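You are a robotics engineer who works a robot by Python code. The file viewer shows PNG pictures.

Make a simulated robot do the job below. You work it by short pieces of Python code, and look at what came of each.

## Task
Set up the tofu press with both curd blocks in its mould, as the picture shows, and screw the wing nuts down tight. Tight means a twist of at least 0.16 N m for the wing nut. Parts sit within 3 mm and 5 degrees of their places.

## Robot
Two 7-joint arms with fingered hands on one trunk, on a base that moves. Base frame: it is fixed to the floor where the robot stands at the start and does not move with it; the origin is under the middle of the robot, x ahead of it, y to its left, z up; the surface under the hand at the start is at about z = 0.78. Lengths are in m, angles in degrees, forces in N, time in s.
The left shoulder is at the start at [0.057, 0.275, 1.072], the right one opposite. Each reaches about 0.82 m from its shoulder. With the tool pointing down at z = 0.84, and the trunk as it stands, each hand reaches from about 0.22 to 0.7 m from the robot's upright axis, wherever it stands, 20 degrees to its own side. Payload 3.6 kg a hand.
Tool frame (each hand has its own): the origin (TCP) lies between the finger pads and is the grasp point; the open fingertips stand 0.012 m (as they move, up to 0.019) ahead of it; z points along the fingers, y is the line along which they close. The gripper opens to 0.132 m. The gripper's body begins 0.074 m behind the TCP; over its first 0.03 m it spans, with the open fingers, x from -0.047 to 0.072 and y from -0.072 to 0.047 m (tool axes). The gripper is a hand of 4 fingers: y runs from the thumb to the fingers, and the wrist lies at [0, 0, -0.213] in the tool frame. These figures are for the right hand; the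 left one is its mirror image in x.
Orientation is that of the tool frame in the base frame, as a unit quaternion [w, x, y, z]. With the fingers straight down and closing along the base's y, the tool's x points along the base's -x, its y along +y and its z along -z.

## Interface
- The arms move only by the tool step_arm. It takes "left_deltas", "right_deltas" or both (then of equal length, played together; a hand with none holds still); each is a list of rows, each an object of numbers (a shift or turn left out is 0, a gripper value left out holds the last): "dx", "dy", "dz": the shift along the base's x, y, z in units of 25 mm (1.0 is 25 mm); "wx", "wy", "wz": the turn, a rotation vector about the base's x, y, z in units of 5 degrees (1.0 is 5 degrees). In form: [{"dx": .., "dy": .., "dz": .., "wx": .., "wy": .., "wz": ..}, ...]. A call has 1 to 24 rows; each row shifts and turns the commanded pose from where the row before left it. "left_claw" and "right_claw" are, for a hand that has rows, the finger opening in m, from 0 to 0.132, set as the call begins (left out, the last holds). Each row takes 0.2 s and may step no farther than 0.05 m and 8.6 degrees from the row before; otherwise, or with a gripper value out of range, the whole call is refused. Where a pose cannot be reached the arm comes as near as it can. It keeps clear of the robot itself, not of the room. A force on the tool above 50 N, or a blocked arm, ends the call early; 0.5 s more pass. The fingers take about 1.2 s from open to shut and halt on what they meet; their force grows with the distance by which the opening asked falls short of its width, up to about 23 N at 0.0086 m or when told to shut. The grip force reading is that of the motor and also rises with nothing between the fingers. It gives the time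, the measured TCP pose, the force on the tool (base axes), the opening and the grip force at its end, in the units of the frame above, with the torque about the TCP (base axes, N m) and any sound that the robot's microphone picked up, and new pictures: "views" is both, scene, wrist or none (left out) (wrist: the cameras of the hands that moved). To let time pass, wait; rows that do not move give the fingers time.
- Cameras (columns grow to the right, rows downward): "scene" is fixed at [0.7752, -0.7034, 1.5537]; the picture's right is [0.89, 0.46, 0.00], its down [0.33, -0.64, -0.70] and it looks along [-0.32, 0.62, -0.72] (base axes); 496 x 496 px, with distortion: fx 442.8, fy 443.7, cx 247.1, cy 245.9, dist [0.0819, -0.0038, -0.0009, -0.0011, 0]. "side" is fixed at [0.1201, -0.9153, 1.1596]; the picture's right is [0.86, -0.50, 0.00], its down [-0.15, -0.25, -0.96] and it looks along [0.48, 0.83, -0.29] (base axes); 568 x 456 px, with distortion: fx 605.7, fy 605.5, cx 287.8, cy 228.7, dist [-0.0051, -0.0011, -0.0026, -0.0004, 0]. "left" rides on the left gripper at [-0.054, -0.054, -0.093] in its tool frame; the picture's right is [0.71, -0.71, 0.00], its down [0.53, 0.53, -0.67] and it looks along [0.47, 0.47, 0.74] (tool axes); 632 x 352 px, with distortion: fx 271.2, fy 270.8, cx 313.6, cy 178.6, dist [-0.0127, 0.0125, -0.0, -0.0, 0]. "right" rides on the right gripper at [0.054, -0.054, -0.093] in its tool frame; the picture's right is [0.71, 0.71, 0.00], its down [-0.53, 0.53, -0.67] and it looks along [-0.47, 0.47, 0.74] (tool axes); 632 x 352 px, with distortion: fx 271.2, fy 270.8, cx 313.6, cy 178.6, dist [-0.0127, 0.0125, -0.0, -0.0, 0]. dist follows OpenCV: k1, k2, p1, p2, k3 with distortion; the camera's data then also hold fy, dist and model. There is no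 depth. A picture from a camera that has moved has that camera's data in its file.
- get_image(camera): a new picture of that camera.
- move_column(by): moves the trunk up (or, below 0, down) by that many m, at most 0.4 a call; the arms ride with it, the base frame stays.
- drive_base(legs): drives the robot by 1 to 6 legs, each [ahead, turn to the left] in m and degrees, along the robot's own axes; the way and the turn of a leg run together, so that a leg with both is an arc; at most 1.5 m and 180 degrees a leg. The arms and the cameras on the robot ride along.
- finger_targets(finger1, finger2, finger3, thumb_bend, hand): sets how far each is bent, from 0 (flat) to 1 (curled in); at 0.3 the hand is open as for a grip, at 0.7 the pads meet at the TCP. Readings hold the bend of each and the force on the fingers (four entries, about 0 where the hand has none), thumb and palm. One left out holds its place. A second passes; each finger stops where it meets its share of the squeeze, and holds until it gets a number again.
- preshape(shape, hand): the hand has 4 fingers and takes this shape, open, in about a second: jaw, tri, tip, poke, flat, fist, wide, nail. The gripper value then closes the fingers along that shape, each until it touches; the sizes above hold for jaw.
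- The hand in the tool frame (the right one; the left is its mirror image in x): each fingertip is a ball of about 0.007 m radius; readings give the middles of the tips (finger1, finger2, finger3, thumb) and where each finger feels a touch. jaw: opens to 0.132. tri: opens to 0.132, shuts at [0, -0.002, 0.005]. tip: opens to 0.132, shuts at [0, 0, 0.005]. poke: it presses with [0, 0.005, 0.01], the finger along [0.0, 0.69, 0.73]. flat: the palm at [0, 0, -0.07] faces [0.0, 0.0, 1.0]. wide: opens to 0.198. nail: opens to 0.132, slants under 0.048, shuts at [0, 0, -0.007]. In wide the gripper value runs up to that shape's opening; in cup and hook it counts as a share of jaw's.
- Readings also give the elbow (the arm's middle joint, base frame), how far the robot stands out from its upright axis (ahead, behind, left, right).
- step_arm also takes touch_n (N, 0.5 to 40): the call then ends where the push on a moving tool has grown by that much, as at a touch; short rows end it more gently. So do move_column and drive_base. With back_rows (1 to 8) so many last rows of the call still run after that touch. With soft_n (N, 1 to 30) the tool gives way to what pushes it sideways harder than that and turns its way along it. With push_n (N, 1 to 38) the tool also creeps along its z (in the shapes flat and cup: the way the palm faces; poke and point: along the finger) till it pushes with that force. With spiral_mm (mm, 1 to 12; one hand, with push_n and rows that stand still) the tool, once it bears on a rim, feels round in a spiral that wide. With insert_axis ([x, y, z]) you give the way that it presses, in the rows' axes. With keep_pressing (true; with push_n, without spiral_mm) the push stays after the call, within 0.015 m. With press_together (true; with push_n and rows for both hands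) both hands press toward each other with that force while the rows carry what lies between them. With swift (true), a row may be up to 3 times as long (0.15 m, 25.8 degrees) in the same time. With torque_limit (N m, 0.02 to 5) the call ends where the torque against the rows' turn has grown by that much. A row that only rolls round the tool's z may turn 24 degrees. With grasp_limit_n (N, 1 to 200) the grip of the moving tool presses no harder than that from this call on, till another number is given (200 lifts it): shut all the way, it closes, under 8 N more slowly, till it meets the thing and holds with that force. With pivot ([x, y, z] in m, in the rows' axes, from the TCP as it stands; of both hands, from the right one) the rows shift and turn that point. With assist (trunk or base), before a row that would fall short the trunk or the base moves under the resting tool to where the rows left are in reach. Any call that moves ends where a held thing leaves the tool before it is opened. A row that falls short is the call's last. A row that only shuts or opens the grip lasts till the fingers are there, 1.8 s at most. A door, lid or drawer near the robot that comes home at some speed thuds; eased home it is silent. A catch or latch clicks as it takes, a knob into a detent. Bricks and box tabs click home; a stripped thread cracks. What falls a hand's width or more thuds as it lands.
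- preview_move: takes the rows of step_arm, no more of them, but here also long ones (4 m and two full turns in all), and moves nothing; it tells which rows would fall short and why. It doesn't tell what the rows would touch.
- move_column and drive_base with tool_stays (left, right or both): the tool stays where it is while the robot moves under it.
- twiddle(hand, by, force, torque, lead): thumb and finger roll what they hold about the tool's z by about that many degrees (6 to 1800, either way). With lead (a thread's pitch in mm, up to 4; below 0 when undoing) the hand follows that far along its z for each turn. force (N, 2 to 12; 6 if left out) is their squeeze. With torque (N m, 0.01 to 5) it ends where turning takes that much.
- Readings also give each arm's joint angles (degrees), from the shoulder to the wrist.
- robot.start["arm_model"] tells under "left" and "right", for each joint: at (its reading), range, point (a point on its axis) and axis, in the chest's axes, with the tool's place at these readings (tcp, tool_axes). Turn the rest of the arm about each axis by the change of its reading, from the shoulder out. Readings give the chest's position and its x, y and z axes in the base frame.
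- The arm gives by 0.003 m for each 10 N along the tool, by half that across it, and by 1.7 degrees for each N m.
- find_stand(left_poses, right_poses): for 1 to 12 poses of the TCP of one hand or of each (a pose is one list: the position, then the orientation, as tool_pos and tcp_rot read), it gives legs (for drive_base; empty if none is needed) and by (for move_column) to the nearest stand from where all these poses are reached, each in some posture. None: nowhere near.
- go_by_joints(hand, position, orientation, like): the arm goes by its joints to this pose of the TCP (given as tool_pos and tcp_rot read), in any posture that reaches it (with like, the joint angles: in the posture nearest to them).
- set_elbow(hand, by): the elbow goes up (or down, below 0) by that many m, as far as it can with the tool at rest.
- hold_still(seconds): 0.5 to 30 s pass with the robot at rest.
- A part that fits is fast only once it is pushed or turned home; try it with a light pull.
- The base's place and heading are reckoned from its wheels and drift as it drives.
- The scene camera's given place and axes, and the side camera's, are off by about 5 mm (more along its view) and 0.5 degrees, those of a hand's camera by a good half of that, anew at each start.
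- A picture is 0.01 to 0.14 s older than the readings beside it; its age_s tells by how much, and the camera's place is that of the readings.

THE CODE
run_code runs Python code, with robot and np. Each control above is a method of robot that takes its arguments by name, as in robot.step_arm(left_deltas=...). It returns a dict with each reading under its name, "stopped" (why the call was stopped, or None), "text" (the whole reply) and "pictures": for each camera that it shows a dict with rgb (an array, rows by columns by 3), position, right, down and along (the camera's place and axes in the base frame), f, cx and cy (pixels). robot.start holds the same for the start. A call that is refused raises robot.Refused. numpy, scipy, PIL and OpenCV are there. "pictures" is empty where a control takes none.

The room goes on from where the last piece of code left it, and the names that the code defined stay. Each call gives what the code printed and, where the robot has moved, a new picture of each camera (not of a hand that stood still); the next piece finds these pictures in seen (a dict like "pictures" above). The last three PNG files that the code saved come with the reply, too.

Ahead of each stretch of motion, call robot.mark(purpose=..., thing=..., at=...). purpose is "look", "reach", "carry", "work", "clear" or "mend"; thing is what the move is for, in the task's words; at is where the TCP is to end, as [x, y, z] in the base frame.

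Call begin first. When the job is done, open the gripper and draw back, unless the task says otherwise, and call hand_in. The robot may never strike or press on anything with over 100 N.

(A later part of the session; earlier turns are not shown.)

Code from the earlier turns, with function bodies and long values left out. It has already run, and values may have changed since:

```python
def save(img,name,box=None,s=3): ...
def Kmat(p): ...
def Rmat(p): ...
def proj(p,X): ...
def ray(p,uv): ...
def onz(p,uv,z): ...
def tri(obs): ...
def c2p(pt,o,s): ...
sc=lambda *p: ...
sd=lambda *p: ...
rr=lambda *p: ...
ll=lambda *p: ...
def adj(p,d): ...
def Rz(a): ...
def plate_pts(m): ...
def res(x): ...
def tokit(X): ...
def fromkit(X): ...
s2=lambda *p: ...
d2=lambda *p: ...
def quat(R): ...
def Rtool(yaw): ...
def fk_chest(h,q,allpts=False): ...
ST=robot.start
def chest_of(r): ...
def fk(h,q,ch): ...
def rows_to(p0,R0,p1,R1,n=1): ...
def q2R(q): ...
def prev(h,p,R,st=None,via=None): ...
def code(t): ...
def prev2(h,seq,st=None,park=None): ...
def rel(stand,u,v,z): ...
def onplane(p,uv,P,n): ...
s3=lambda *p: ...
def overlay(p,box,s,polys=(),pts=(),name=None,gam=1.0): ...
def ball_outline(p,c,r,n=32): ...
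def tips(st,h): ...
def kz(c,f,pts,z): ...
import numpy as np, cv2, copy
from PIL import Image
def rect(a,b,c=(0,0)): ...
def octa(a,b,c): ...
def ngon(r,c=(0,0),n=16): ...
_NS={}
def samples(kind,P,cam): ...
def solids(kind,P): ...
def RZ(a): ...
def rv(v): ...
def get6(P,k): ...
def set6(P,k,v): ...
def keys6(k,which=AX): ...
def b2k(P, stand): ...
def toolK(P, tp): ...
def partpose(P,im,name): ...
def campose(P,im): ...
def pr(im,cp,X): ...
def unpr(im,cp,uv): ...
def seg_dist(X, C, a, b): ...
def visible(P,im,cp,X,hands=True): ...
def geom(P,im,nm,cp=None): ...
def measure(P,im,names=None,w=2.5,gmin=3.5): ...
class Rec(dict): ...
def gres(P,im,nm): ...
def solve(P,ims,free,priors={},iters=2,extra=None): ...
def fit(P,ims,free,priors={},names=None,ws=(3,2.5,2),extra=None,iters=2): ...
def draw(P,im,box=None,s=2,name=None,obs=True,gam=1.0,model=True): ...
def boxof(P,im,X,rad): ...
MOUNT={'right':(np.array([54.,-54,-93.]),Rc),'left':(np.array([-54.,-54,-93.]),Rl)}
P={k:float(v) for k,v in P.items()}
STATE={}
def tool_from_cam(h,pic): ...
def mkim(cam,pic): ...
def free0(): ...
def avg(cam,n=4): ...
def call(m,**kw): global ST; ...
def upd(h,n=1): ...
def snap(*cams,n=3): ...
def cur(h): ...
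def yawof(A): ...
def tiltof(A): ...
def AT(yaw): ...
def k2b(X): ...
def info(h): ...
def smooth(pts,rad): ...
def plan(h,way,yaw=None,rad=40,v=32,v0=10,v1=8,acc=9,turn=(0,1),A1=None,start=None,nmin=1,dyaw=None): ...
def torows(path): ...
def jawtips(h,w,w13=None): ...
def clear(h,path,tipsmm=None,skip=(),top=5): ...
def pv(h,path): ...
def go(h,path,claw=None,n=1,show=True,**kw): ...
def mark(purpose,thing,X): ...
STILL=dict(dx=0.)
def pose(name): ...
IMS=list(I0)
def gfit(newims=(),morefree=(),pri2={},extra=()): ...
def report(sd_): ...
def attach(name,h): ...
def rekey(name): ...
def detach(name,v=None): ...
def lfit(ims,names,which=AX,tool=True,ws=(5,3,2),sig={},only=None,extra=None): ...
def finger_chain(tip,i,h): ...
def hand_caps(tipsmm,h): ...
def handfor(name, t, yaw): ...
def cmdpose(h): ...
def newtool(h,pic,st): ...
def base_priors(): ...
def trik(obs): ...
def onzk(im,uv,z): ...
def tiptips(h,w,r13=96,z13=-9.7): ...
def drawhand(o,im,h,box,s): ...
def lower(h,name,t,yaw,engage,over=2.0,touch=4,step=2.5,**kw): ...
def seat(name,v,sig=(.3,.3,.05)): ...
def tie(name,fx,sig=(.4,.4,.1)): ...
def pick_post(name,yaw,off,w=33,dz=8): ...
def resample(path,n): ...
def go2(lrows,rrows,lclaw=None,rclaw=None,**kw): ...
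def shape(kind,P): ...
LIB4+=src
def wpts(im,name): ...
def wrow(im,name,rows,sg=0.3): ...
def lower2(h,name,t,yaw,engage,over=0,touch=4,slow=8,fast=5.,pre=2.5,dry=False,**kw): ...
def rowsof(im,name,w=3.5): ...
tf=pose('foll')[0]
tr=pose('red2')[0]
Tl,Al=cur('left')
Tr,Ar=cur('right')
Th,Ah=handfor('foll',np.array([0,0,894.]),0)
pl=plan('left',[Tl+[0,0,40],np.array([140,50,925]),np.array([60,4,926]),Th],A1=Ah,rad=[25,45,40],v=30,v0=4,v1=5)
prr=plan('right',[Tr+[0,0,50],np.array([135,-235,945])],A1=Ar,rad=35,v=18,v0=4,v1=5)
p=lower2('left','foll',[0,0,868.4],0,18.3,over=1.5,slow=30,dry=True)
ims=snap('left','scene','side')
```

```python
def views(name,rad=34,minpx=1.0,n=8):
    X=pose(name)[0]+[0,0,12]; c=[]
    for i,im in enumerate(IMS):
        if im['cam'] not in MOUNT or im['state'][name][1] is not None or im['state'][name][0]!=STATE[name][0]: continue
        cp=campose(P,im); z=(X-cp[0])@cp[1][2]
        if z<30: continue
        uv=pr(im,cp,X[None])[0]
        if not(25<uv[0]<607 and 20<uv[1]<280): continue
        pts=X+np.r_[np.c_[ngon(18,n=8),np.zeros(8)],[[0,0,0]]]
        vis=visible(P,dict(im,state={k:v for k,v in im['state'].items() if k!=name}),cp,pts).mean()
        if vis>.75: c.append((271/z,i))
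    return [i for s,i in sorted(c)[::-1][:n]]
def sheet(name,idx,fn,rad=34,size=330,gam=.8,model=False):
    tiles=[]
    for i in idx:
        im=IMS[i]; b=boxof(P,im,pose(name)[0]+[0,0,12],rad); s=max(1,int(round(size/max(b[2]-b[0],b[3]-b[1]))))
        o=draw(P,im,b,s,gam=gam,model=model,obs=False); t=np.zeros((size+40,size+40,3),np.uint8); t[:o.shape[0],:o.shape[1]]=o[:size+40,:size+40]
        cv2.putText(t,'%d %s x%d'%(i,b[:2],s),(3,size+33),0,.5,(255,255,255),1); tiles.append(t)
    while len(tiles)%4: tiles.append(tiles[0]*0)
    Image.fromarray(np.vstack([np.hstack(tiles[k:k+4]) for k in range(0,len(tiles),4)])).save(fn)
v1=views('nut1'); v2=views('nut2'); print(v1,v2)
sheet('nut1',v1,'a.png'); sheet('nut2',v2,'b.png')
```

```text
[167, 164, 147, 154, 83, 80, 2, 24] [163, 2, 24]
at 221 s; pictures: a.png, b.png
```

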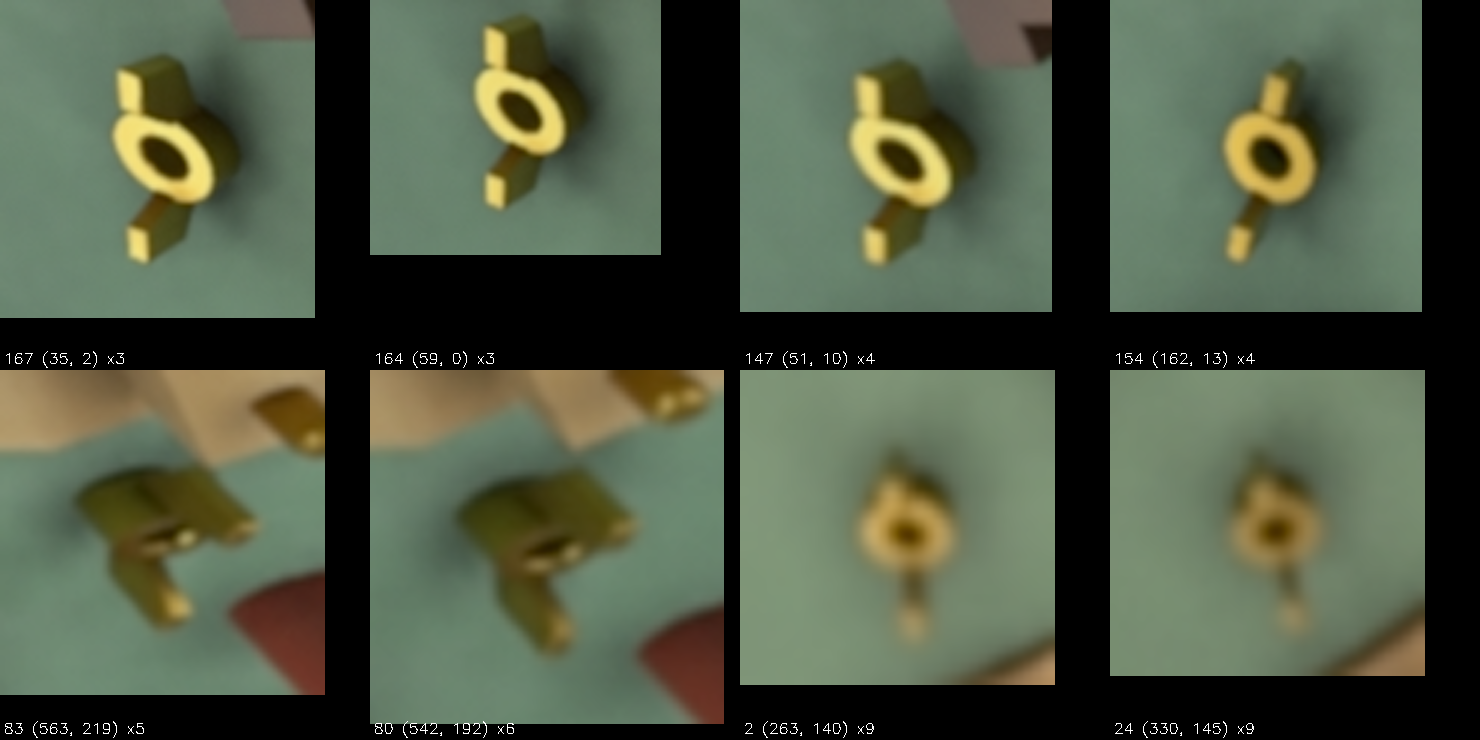

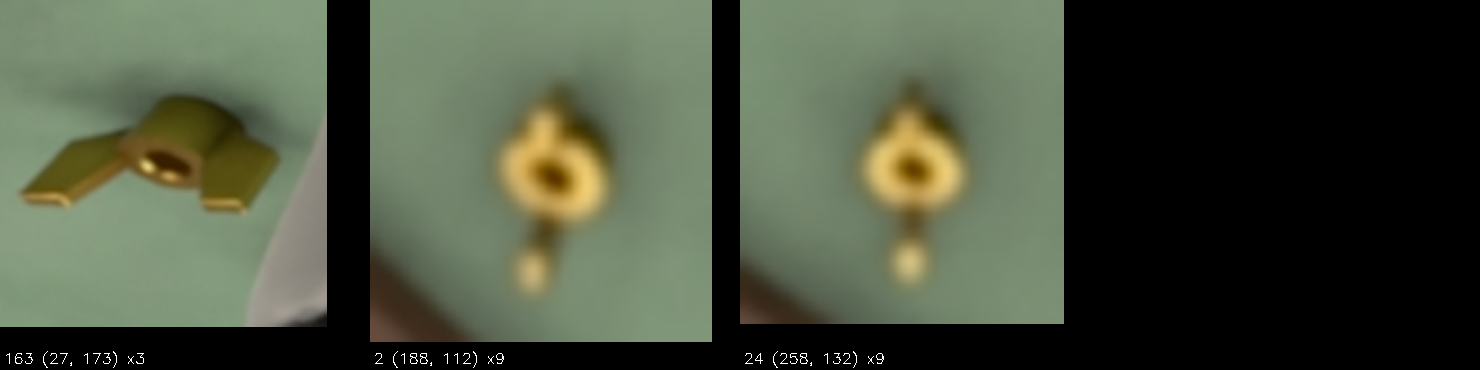

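```python
LIB5=r'''
_shape1=globals().get('_shape1',shape)
def shape(kind,P):
    if kind=='nut':
        r0=np.sqrt(P['nu_r']**2-P['nw_t']**2)
        w=np.array([[r0,P['nw_z0']],[P['nw_r1'],P['nw_z1']],[P['nw_r2'],P['nw_z2']],[P['nw_r3'],P['nw_z2']],[r0,P['nw_z4']]])
        return [('c',0,0,P['nu_r'],0,P['nu_h']),('o',0,0,P['nu_i'],P['nu_h']),('w',w,P['nw_t'],1),('w',w,P['nw_t'],-1)]
    return _shape1(kind,P)
'''
exec(LIB5)
src=LIB4[LIB4.index('def samples('):]
src=src.replace("        elif s[0]=='l': loop","""        elif s[0]=='w':
            _,w,t,sg=s
            for y in (-t,t):
                for i in range(len(w)): seg(np.array([sg*w[i,0],y,w[i,1]]),np.array([sg*w[(i+1)%len(w),0],y,w[(i+1)%len(w),1]]))
            for v in w: seg(np.array([sg*v[0],-t,v[1]]),np.array([sg*v[0],t,v[1]]))
        elif s[0]=='l': loop""")
src=src.replace("        else: continue\n","""        elif s[0]=='w':
            _,w,t,sg=s; d=np.roll(w,-1,0)-w; n=np.c_[d[:,1],-d[:,0]]; n/=np.linalg.norm(n,axis=1,keepdims=True)
            out.append((np.vstack([np.c_[sg*n[:,0],np.zeros(len(n)),n[:,1]],[0,1,0],[0,-1,0]]),np.r_[(n*w).sum(1),t,t])); continue
        else: continue
""")
exec(src); LIB5+=src
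for k in list(_NS):
    if k[0]=='nut': del _NS[k]
P.update(nw_t=2.0,nw_z0=2,nw_r1=20.5,nw_z1=9,nw_r2=23,nw_z2=24,nw_r3=15,nw_z4=11)
use=[IMS[i] for i in (167,164,147,154,83,80,163,159)]; print([im['cam'] for im in use])
sheet('nut1',v1[:6],'a.png',model=True); sheet('nut2',[163],'b.png',model=True,size=600)
```

```text
['left', 'left', 'left', 'left', 'left', 'left', 'right', 'right']
at 221 s; pictures: a.png
```

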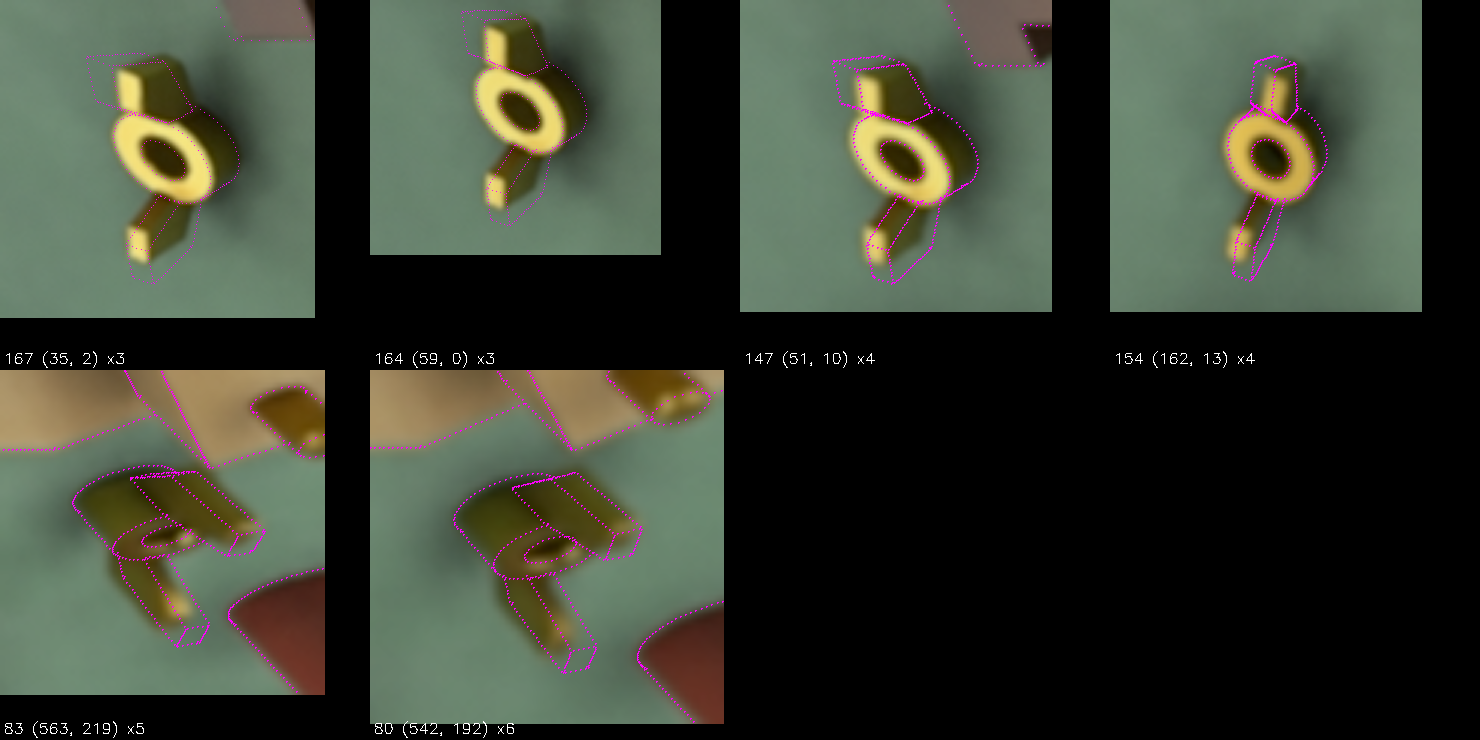

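```python
P.update(nw_t=2.0,nw_z0=3,nw_r1=19.5,nw_z1=8.5,nw_r2=20.5,nw_z2=21.5,nw_r3=14,nw_z4=11); P['nut10.rz']=62
fr=['nw_t','nw_z0','nw_r1','nw_z1','nw_r2','nw_z2','nw_r3','nw_z4','nu_r','nu_h','nu_i']+keys6('nut10',('x','y','rz'))+keys6('nut20',('x','y','rz'))
pri={k:(P[k],2) for k in fr[:11]}
sd_,med,n=fit(P,use,fr,pri,names=['nut1','nut2'],ws=(3,2.5,2,1.5,1.2))
print(med,n,{k:(round(float(P[k]),2),round(float(sd_[k]),2)) for k in fr})
sheet('nut1',v1[:6],'a.png',model=True); sheet('nut2',[163,159],'b.png',model=True,size=440)
```

```text
0.36350162851668405 730 {'nw_t': (1.76, 0.04), 'nw_z0': (1.39, 0.29), 'nw_r1': (20.69, 0.16), 'nw_z1': (7.83, 0.24), 'nw_r2': (20.68, 0.14), 'nw_z2': (20.97, 0.14), 'nw_r3': (13.14, 0.13), 'nw_z4': (11.86, 0.25), 'nu_r': (9.04, 0.05), 'nu_h': (11.13, 0.11), 'nu_i': (4.32, 0.07), 'nut10.x': (145.17, 0.07), 'nut10.y': (-18.09, 0.05), 'nut10.rz': (61.76, 0.14), 'nut20.x': (222.01, 0.06), 'nut20.y': (-135.39, 0.18), 'nut20.rz': (40.85, 0.39)}
at 221 s; pictures: a.png, b.png
```

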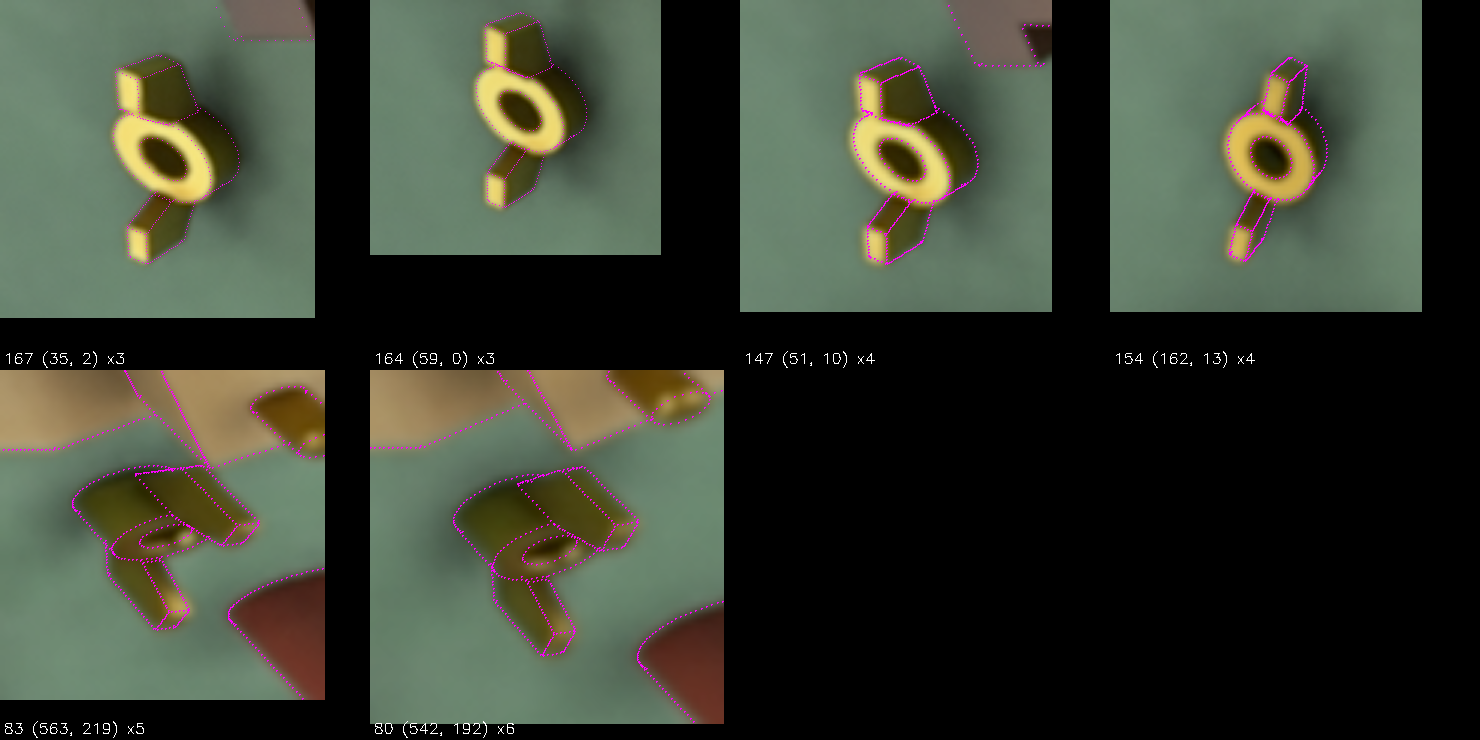

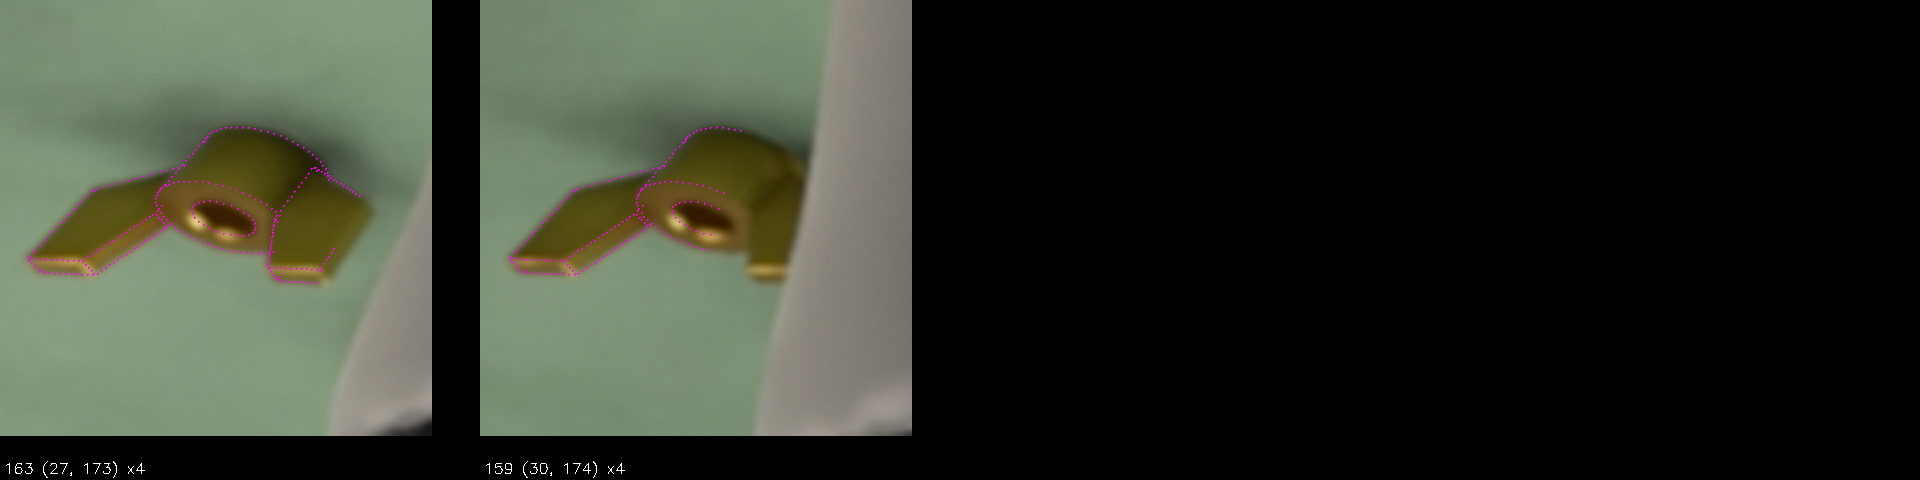

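```python
T,A=cur('left'); print(cmdpose('left')-T)
t,R=pose('foll'); seat('foll',[t[0],t[1],868.45,0,0,-0.5])
p1=plan('left',[T+[0,0,27]],A1=A,v0=4,v1=14)
print(clear('left',p1,jawtips('left',50)))
mark('clear','follower',p1[-1][0])
r=go('left',[STILL,STILL]+torows(p1),claw=50,show=False)
ims=snap('left','scene','side'); lfit(ims,['foll'],which=('x','y','z','rz'),ws=(2.5,2,1.5))
tn=pose('nut1')[0]; tgt=np.r_[tn[:2],802.4]; yawn=P['nut10.rz']-45
pl=plan('left',[np.array([8,0,932]),np.array([tn[0],tn[1],915]),tgt+[0,0,2.5]],A1=AT(yawn),rad=[12,55],v=30,v0=12,v1=3,turn=(0.05,0.75))
c=clear('left',pl,jawtips('left',34),top=5); pv('left',pl)
```

```text
[0.2891 0.1712 0.238 ]
  rows 3 clearance: [(2.4, 'foll', 'f3', 'row 0.0'), (11.9, 'curdB', 'f3', 'row 0.0'), (12.2, 'curdA', 'f4', 'row 0.0'), (12.9, 'wL1', 'f3', 'row 0.0'), (13.6, 'wL2', 'f2', 'row 0.0')]
2.4
foll par [  0.49  -0.55 868.88   0.     0.    -0.47] sd [0.05 0.11 0.11 0.   0.   0.07] | K [  0.49  -0.55 868.88] tilt [-0.  0.] yaw -0.47 nobs [396, 32, 29]
 tool corr [array([-0.56,  0.81, -0.84,  0.05, -0.19, -0.05])] med 0.27 1004
  rows 13 clearance: [(5.1, 'mat'), (7.2, 'nut1', 'f3', 'row 13.0'), (12.7, 'foll1', 'f3', 'row 0.0'), (17.8, 'plate', 'f3', 'row 13.0'), (19.1, 'red1', 'f4', 'row 13.0')]
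  preview: every row is in reach
at 223 s; pictures: scene, left, side
```

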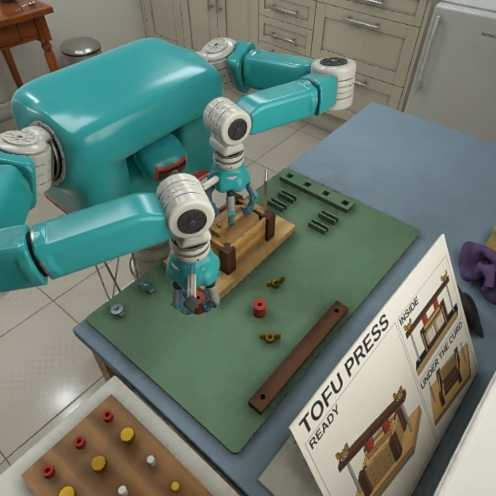

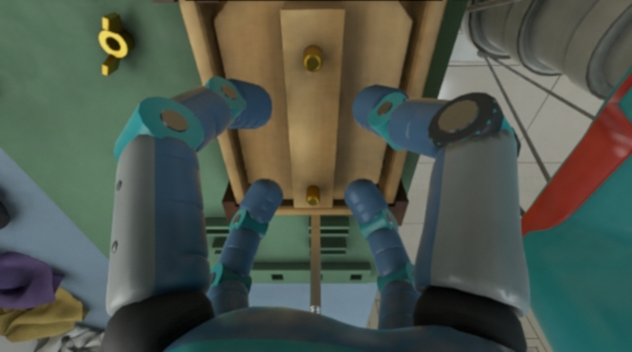

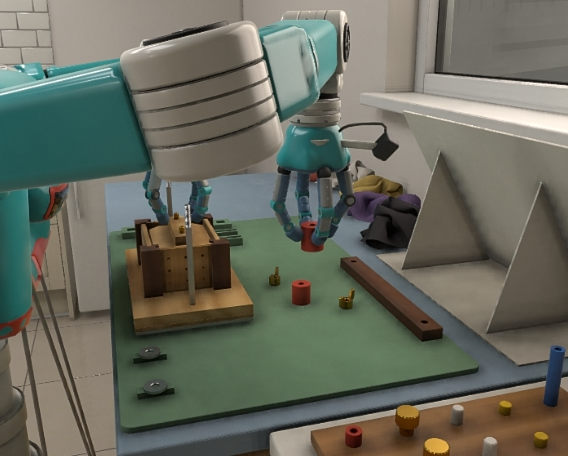

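```python
mark('reach','wing nut',tgt)
r=go('left',pl,claw=34)
ims=snap('left'); lfit(ims,['nut1'],which=('x','y','rz'),ws=(2.5,2,1.5)); print(cur('left')[0]-tgt, cmdpose('left')-cur('left')[0])
draw(P,ims[0],(200,50,430,250),5,'a.png')
```

```text
left t=226.3 stop: None | K [144.5 -18.1 805.9] yaw 16.81 tilt [0.01 0.44] read-cam [ 0.6  0.  -0.4] | F [ 0.1 -0.6  0.4] M [-0.06 -0.01  0.02] w 0.0343 grip 0.0 [0.0, 0.1, 0.1, 0.1, 0.0, 0.0]
   tips [[-22.6, 0.5, 4.9], [0.3, 23.8, 5.1], [23.8, 0.1, 4.9], [0.5, -23.8, 5.1]] q [92.1, 18.7, -78.6, 76.3, -90.3, 84.0, 2.1]
    {'right_touch': [[0.0137, 0.0006, 0.0047], [-0.0004, 0.0141, 0.0052], [-0.0143, 0.0004, 0.0049], [0.0007, -0.0124, 0.005]], "left joints allow a turn about the tool's z of": [170.0, -170.0]}
nut1 par [145.04 -18.11 789.38   0.     0.    60.76] sd [0.1  0.12 0.   0.   0.   0.32] | K [145.04 -18.11 789.38] tilt [-0.  0.] yaw 60.76 nobs [202]
 tool corr [array([ 0.24,  0.01, -0.19,  0.06,  0.  , -0.06])] med 0.43 463
[-0.455   0.0177  3.3234] [0.5392 0.0299 0.2724]
at 226 s; pictures: scene, left, side, a.png
```

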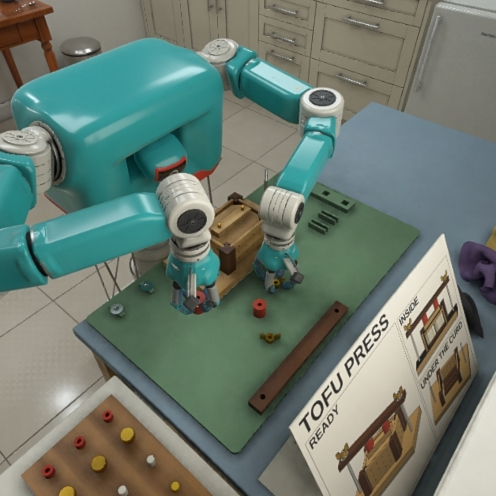

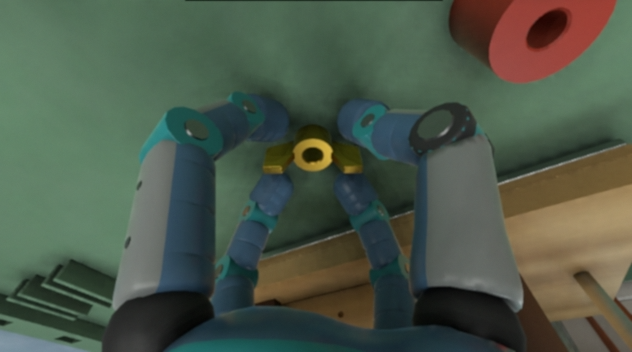

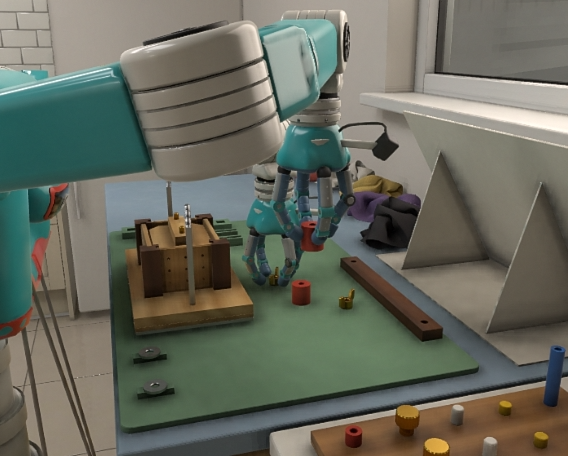

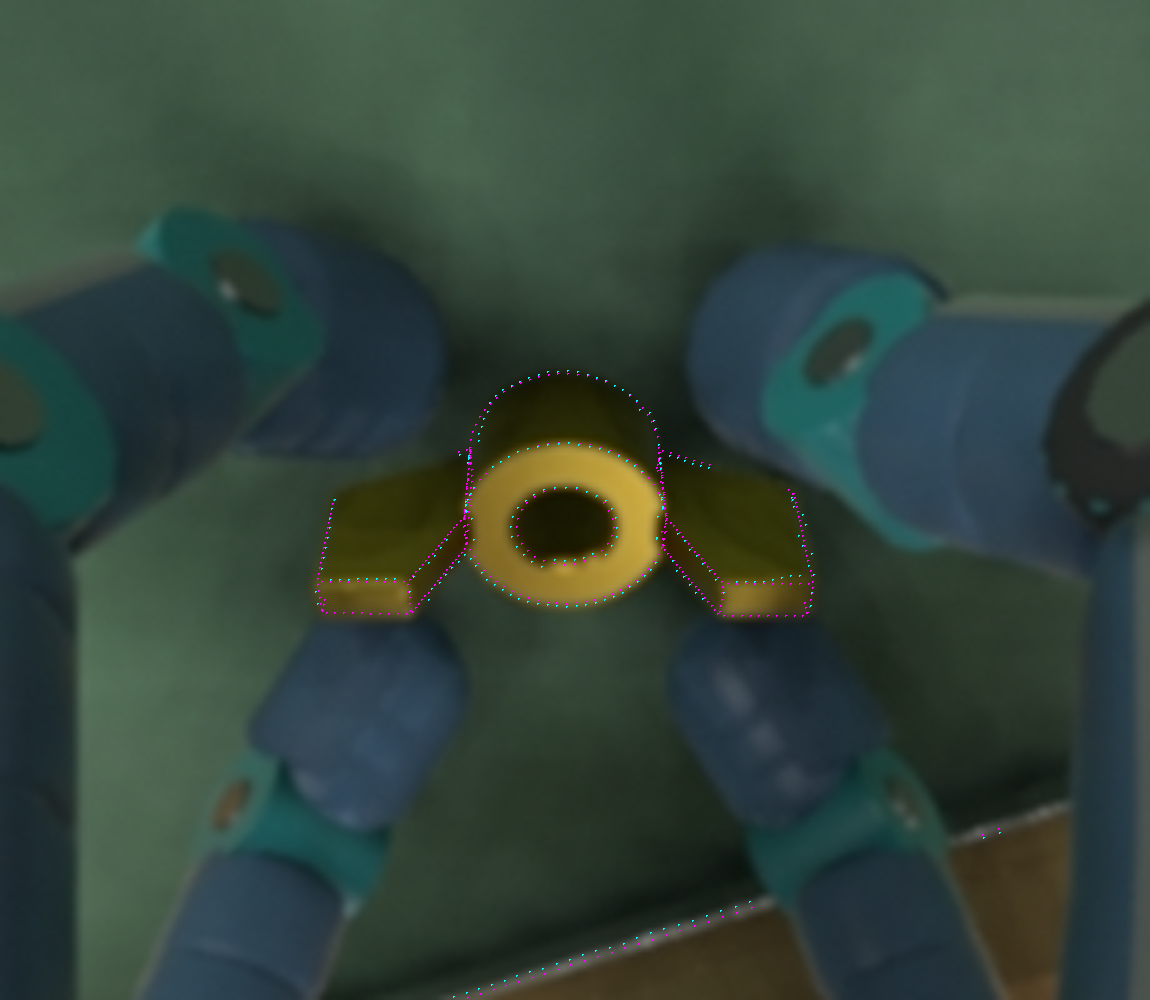

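```python
T,A=cur('left'); tn=pose('nut1')[0]
r=go('left',[(T,A),(np.r_[tn[:2]-[0.2,0],802.0],AT(16.3))],show=False)
print(cur('left')[0], ST['left_wrist_force'])
r=go('left',[STILL],claw=0,grasp_limit_n=12)
attach('nut1','left'); gn=snap('left'); lfit(gn,['nut1'],ws=(3,2,1.5))
draw(P,gn[0],(200,50,430,250),5,'a.png')
```

```text
[144.8657 -18.4044 802.0159] [0.0, 0.7, 0.4]
left t=228.7 stop: None | K [145.  -18.3 801.9] yaw 16.79 tilt [-0.07 -0.21] read-cam [-0.4  0.7  0.4] | F [ 0.6 -0.5  0.1] M [ 0.01 -0.03  0.01] w 0.014 grip 11.9 [9.8, 12.1, 10.6, 0.0, 9.3, 0.0]
   tips [[-11.9, -0.2, 4.6], [0.2, 15.0, 5.3], [13.9, 0.4, 5.1], [0.4, -10.9, 5.2]] q [91.8, 18.8, -78.9, 76.8, -91.0, 83.4, 2.6]
    {'left_mean force': [0.0, -0.06, 0.19], 'left_touch': [[-0.0081, 0.0016, 0.0046], [0.0012, 0.0111, 0.0054], [0.0101, 0.0014, 0.0055], [0.0014, -0.007, 0.0047]], 'right_mean force': [0.02, -0.06, -0.21], 'right_touch': [[0.014, 0.0005, 0.0061], [-0.0001, 0.0141, 0.005], [-0.0145, 0.0013, 0.0055], [-0.0001, -0.0131, 0.0056]], "left joints allow a turn about the tool's z of": [170.0, -170.0]}
nut1 par [ -1.1    1.34 -10.73   8.32   7.2   46.05] sd [0.65 0.56 0.89 1.38 1.34 1.3 ] | K [143.47 -17.19 791.26] tilt [5.85 9.07] yaw 62.74 nobs [50]
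 tool corr [array([-0.16,  0.17,  0.08,  0.06,  0.04, -0.  ])] med 0.42 289
at 229 s; pictures: scene, left, side, a.png
```

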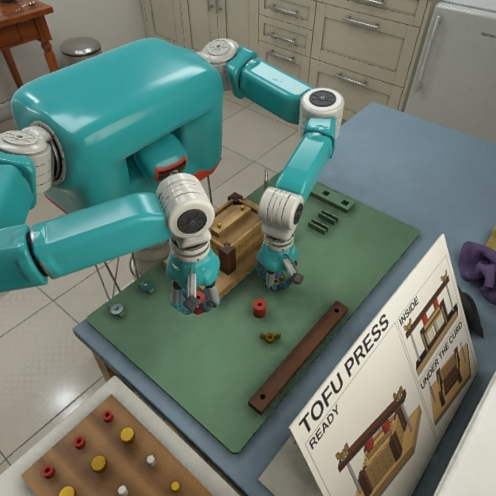

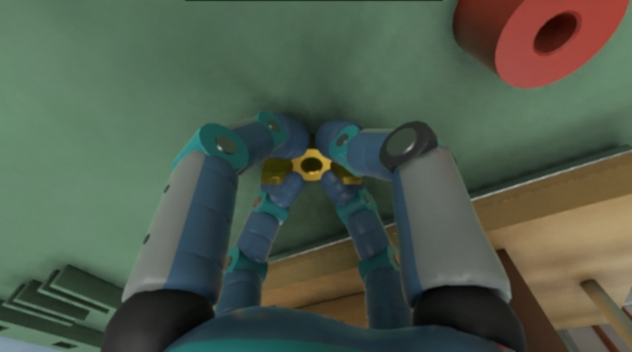

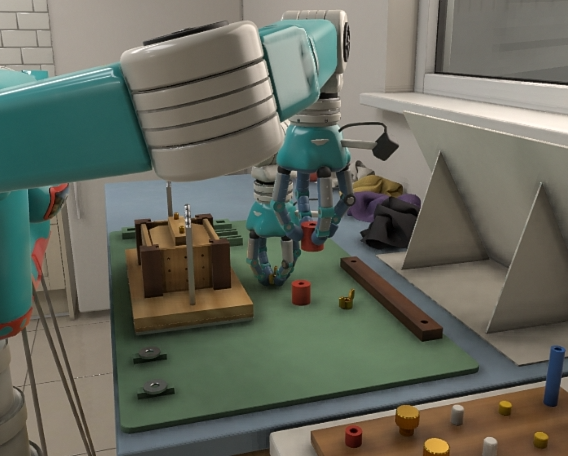

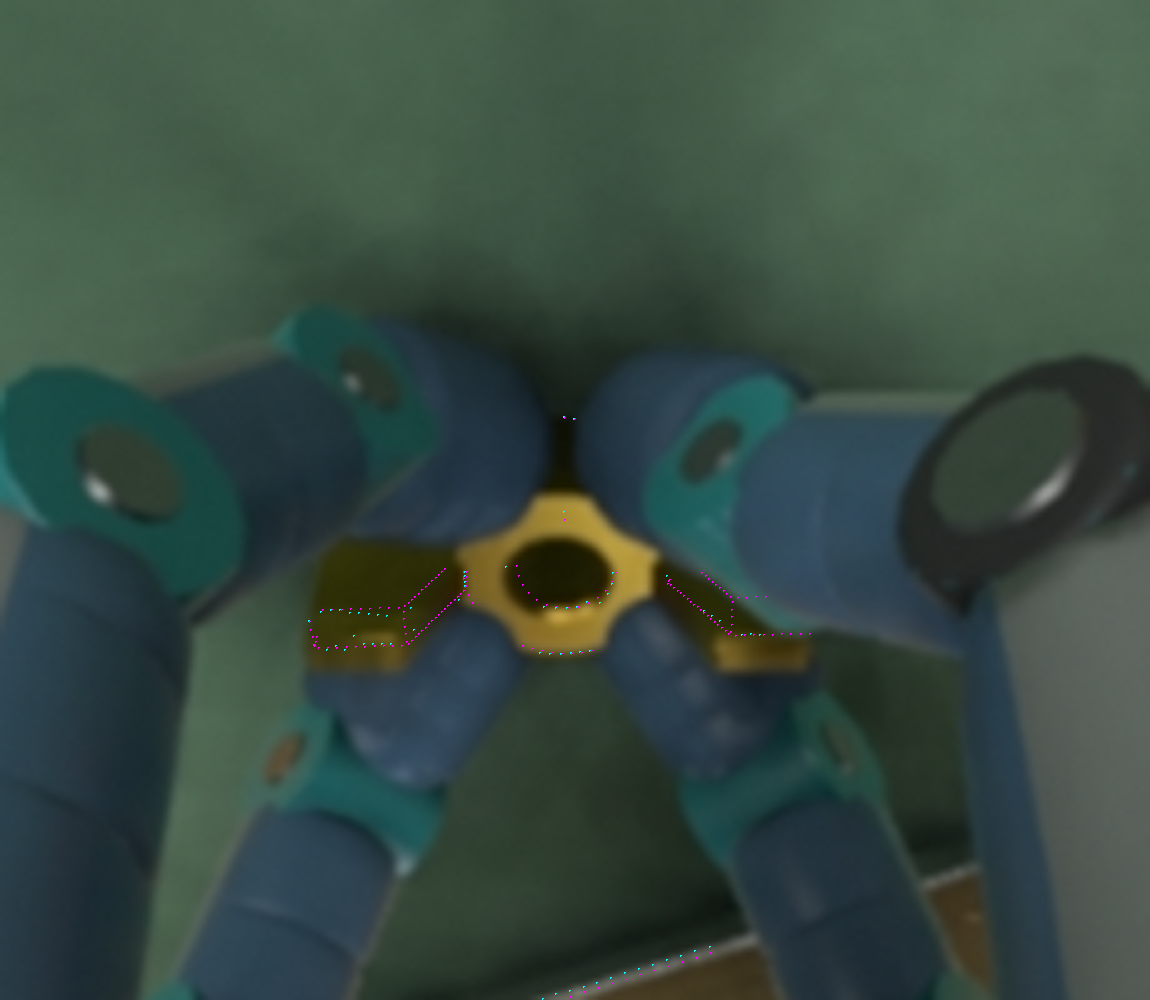

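```python
k=STATE['nut1'][0]; set6(P,k,[-1.0,1.6,-11.5,0,0,45])
lfit(gn,['nut1'],ws=(1.5,1.2,1.0),sig={'rx':3,'ry':3,'rz':3})
draw(P,gn[0],(250,115,380,200),9,'a.png',gam=.7)
```

```text
nut1 par [ -0.36   1.2  -10.97   0.08   0.95  44.66] sd [0.34 0.35 0.39 0.93 0.93 1.09] | K [144.24 -17.14 790.82] tilt [-0.25  0.75] yaw 61.42 nobs [61]
 tool corr [array([-0.14,  0.14, -0.13,  0.01,  0.03, -0.04])] med 0.44 298
at 229 s; pictures: a.png
```

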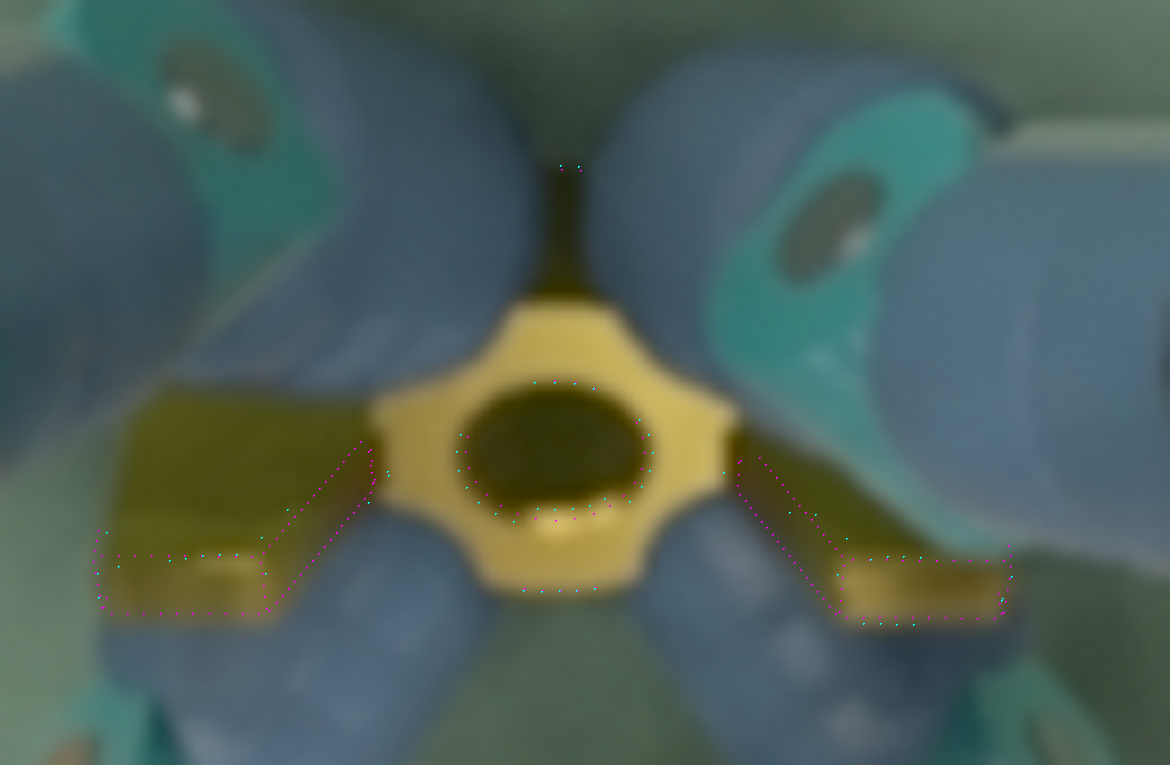

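```python
Tl,Al=cur('left'); Tr,Ar=cur('right')
def pin(sg):
    t,R=pose('foll'); return t+R@np.array([0,sg*P['fo_p'],P['fo_t']+P['fo_rh']])
pl=plan('left',[Tl+[0,0,60],np.array([130,170,950]),np.array([70,300,980])],A1=AT(113.5),rad=[40,70],v=34,v0=4,v1=6,turn=(0.08,1))
clear('left',pl,top=4); pv('left',pl)
Th,Ah=handfor('red2',pin(-1)+[0,0,9+6],pose('red2')[1] is None or np.degrees(np.arctan2(pose('red2')[1][1,0],pose('red2')[1][0,0]))); print(pin(-1),Th,yawof(Ah),tiltof(Ah))
prr=plan('right',[np.array([95,-70,946]),np.array([20,-38,942]),Th],A1=AT(90),rad=[50,18],v=28,v0=6,v1=5); clear('right',prr,top=4); pv('right',prr)
lr_=torows(pl); rr_=[STILL]*(len(lr_)+1-len(prr)+1)+torows(prr); print(len(lr_),len(rr_))
L=[p[0] for p in pl]+[pl[-1][0]]*5; Rr=[prr[0][0]]*(len(rr_)+1-len(prr))+[p[0] for p in prr]
print([round(float(np.linalg.norm((a-b)[:2]))) for a,b in zip(L,Rr)])
```

```text
rows 16 clearance: [(1.3, 'mat'), (22.8, 'plate', 'f3', 'row 0.0'), (26.2, 'wL21', 'f3', 'row 2.0'), (26.6, 'red1', 'f4', 'row 0.0')]
  preview: every row is in reach
[  0.1799 -38.5828 894.4641] [  0.1387 -38.0927 931.2202] 90.08732431609695 [-0.7201  0.426 ]
  rows 12 clearance: [(9.9, 'foll2', 'red2', 'row 11.2'), (28.4, 'plate4', 'f1', 'row 12.0'), (29.6, 'wS1', 'red2', 'row 12.0'), (30.7, 'post4', 'red2', 'row 10.8')]
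  preview: every row is in reach
16 17
[217, 217, 217, 224, 245, 272, 288, 297, 299, 300, 301, 303, 306, 314, 327, 336, 344, 345]
at 229 s; pictures: scene, side
```

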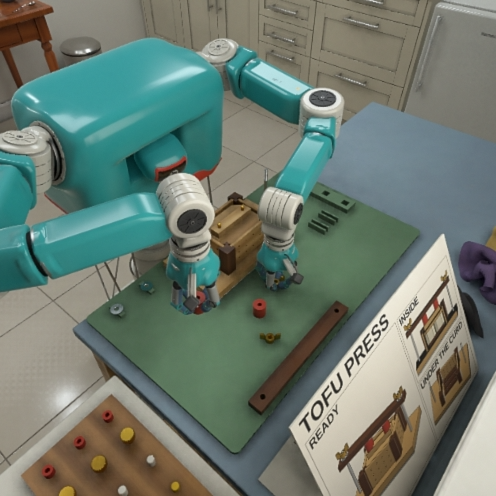

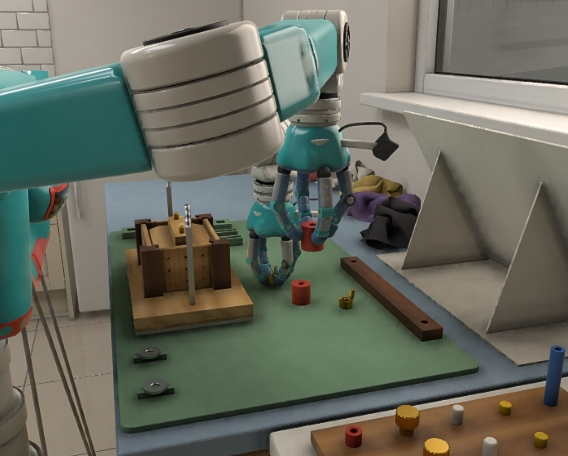

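```python
mark('carry','red buffer',pin(-1)+[0,0,22])
r=go2(lr_,rr_)
rekey('red2'); rekey('nut1')
ims=snap('right','left','scene','side')
lfit(ims,['red2'],which=('x','y','z','rx','ry'),ws=(3,2,1.5),sig={'rx':1.5,'ry':1.5})
lfit(ims,['foll'],which=('x','y','z','rz'),ws=(2,1.5),sig={'x':.5,'y':.5,'z':.5,'rz':.5}); print(pin(-1),pose('red2')[0])
draw(P,ims[0],(170,20,460,260),4,'a.png',gam=.8);draw(P,ims[1],None,2,'b.png',gam=.8);draw(P,ims[3],boxof(P,ims[3],np.array([0,-38,900.]),70),8,'c.png',gam=.7)
```

```text
left t=232.6 stop: None | K [ 69.8 300.6 980.3] yaw 113.23 tilt [0.25 0.13] read-cam [ 0.1 -0.4 -0.1] | F [ 0.1  0.8 -0.5] M [0. 0. 0.] w 0.0139 grip 11.9 [9.7, 12.1, 10.3, 0.0, 9.1, 0.0]
   tips [[-12.2, -0.8, 4.6], [0.2, 15.0, 5.3], [13.3, -0.1, 4.1], [0.0, -10.8, 5.0]] q [94.2, 81.9, -66.9, 117.5, -69.4, 96.1, 81.3]
    {'left_touch': [[-0.0089, 0.0021, 0.0052], [0.0, 0.0113, 0.0052], [0.009, 0.001, 0.0039], [0.0006, -0.0064, 0.0048]], 'right_touch': [[0.0142, -0.0005, 0.0058], [0.0, 0.014, 0.0045], [-0.014, 0.0004, 0.005], [0.0, -0.0126, 0.0046]], "left joints allow a turn about the tool's z of": [260.0, -90.0], "right joints allow a turn about the tool's z of": [70.0, -270.0]}
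right t=232.6 stop: None | K [ -1.1 -37.9 930.4] yaw 90.05 tilt [ 0.04 -0.15] read-cam [0.8 1.  0.2] | F [ 0.4 -0.2 -0.8] M [ 0.02 -0.01 -0.01] w 0.0227 grip 13.9 [11.8, 13.9, 12.1, 0.1, 12.5, 0.1]
   tips [[17.1, 0.4, 4.8], [0.2, 18.4, 5.3], [-18.4, 0.0, 4.8], [-0.1, -16.1, 5.4]] q [100.6, 35.5, -67.9, 117.0, -77.3, 91.7, 103.5]
    {'left_touch': [[-0.0089, 0.0021, 0.0052], [0.0, 0.0113, 0.0052], [0.009, 0.001, 0.0039], [0.0006, -0.0064, 0.0048]], 'right_touch': [[0.0142, -0.0005, 0.0058], [0.0, 0.014, 0.0045], [-0.014, 0.0004, 0.005], [0.0, -0.0126, 0.0046]], "left joints allow a turn about the tool's z of": [260.0, -90.0], "right joints allow a turn about the tool's z of": [70.0, -270.0]}
red2 par [  0.2    0.07 -22.75   0.26  -0.66 -90.59] sd [0.22 0.23 0.22 0.42 0.46 0.  ] | K [ -0.35 -38.55 907.45] tilt [0.56 0.02] yaw -0.60 nobs [104, 0, 12, 7]
 tool corr [array([ 0.7 , -0.79, -0.21, -0.13, -0.09, -0.07]), array([ 0.18, -1.17,  0.13, -0.02,  0.08, -0.  ])] med 0.29 1045
foll par [  0.58  -0.6  869.17   0.     0.    -0.52] sd [0.09 0.08 0.14 0.   0.   0.11] | K [  0.58  -0.6  869.17] tilt [-0.  0.] yaw -0.52 nobs [104, 52, 52, 19]
 tool corr [array([ 0.76, -1.04, -0.05, -0.06, -0.07, -0.05]), array([ 0.21, -1.17,  0.18, -0.02,  0.09, -0.  ])] med 0.27 1125
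[  0.237  -38.6295 894.758 ] [ -0.2966 -38.7742 907.6069]
at 233 s; pictures: scene, right, left, side, a.png, b.png, c.png
```

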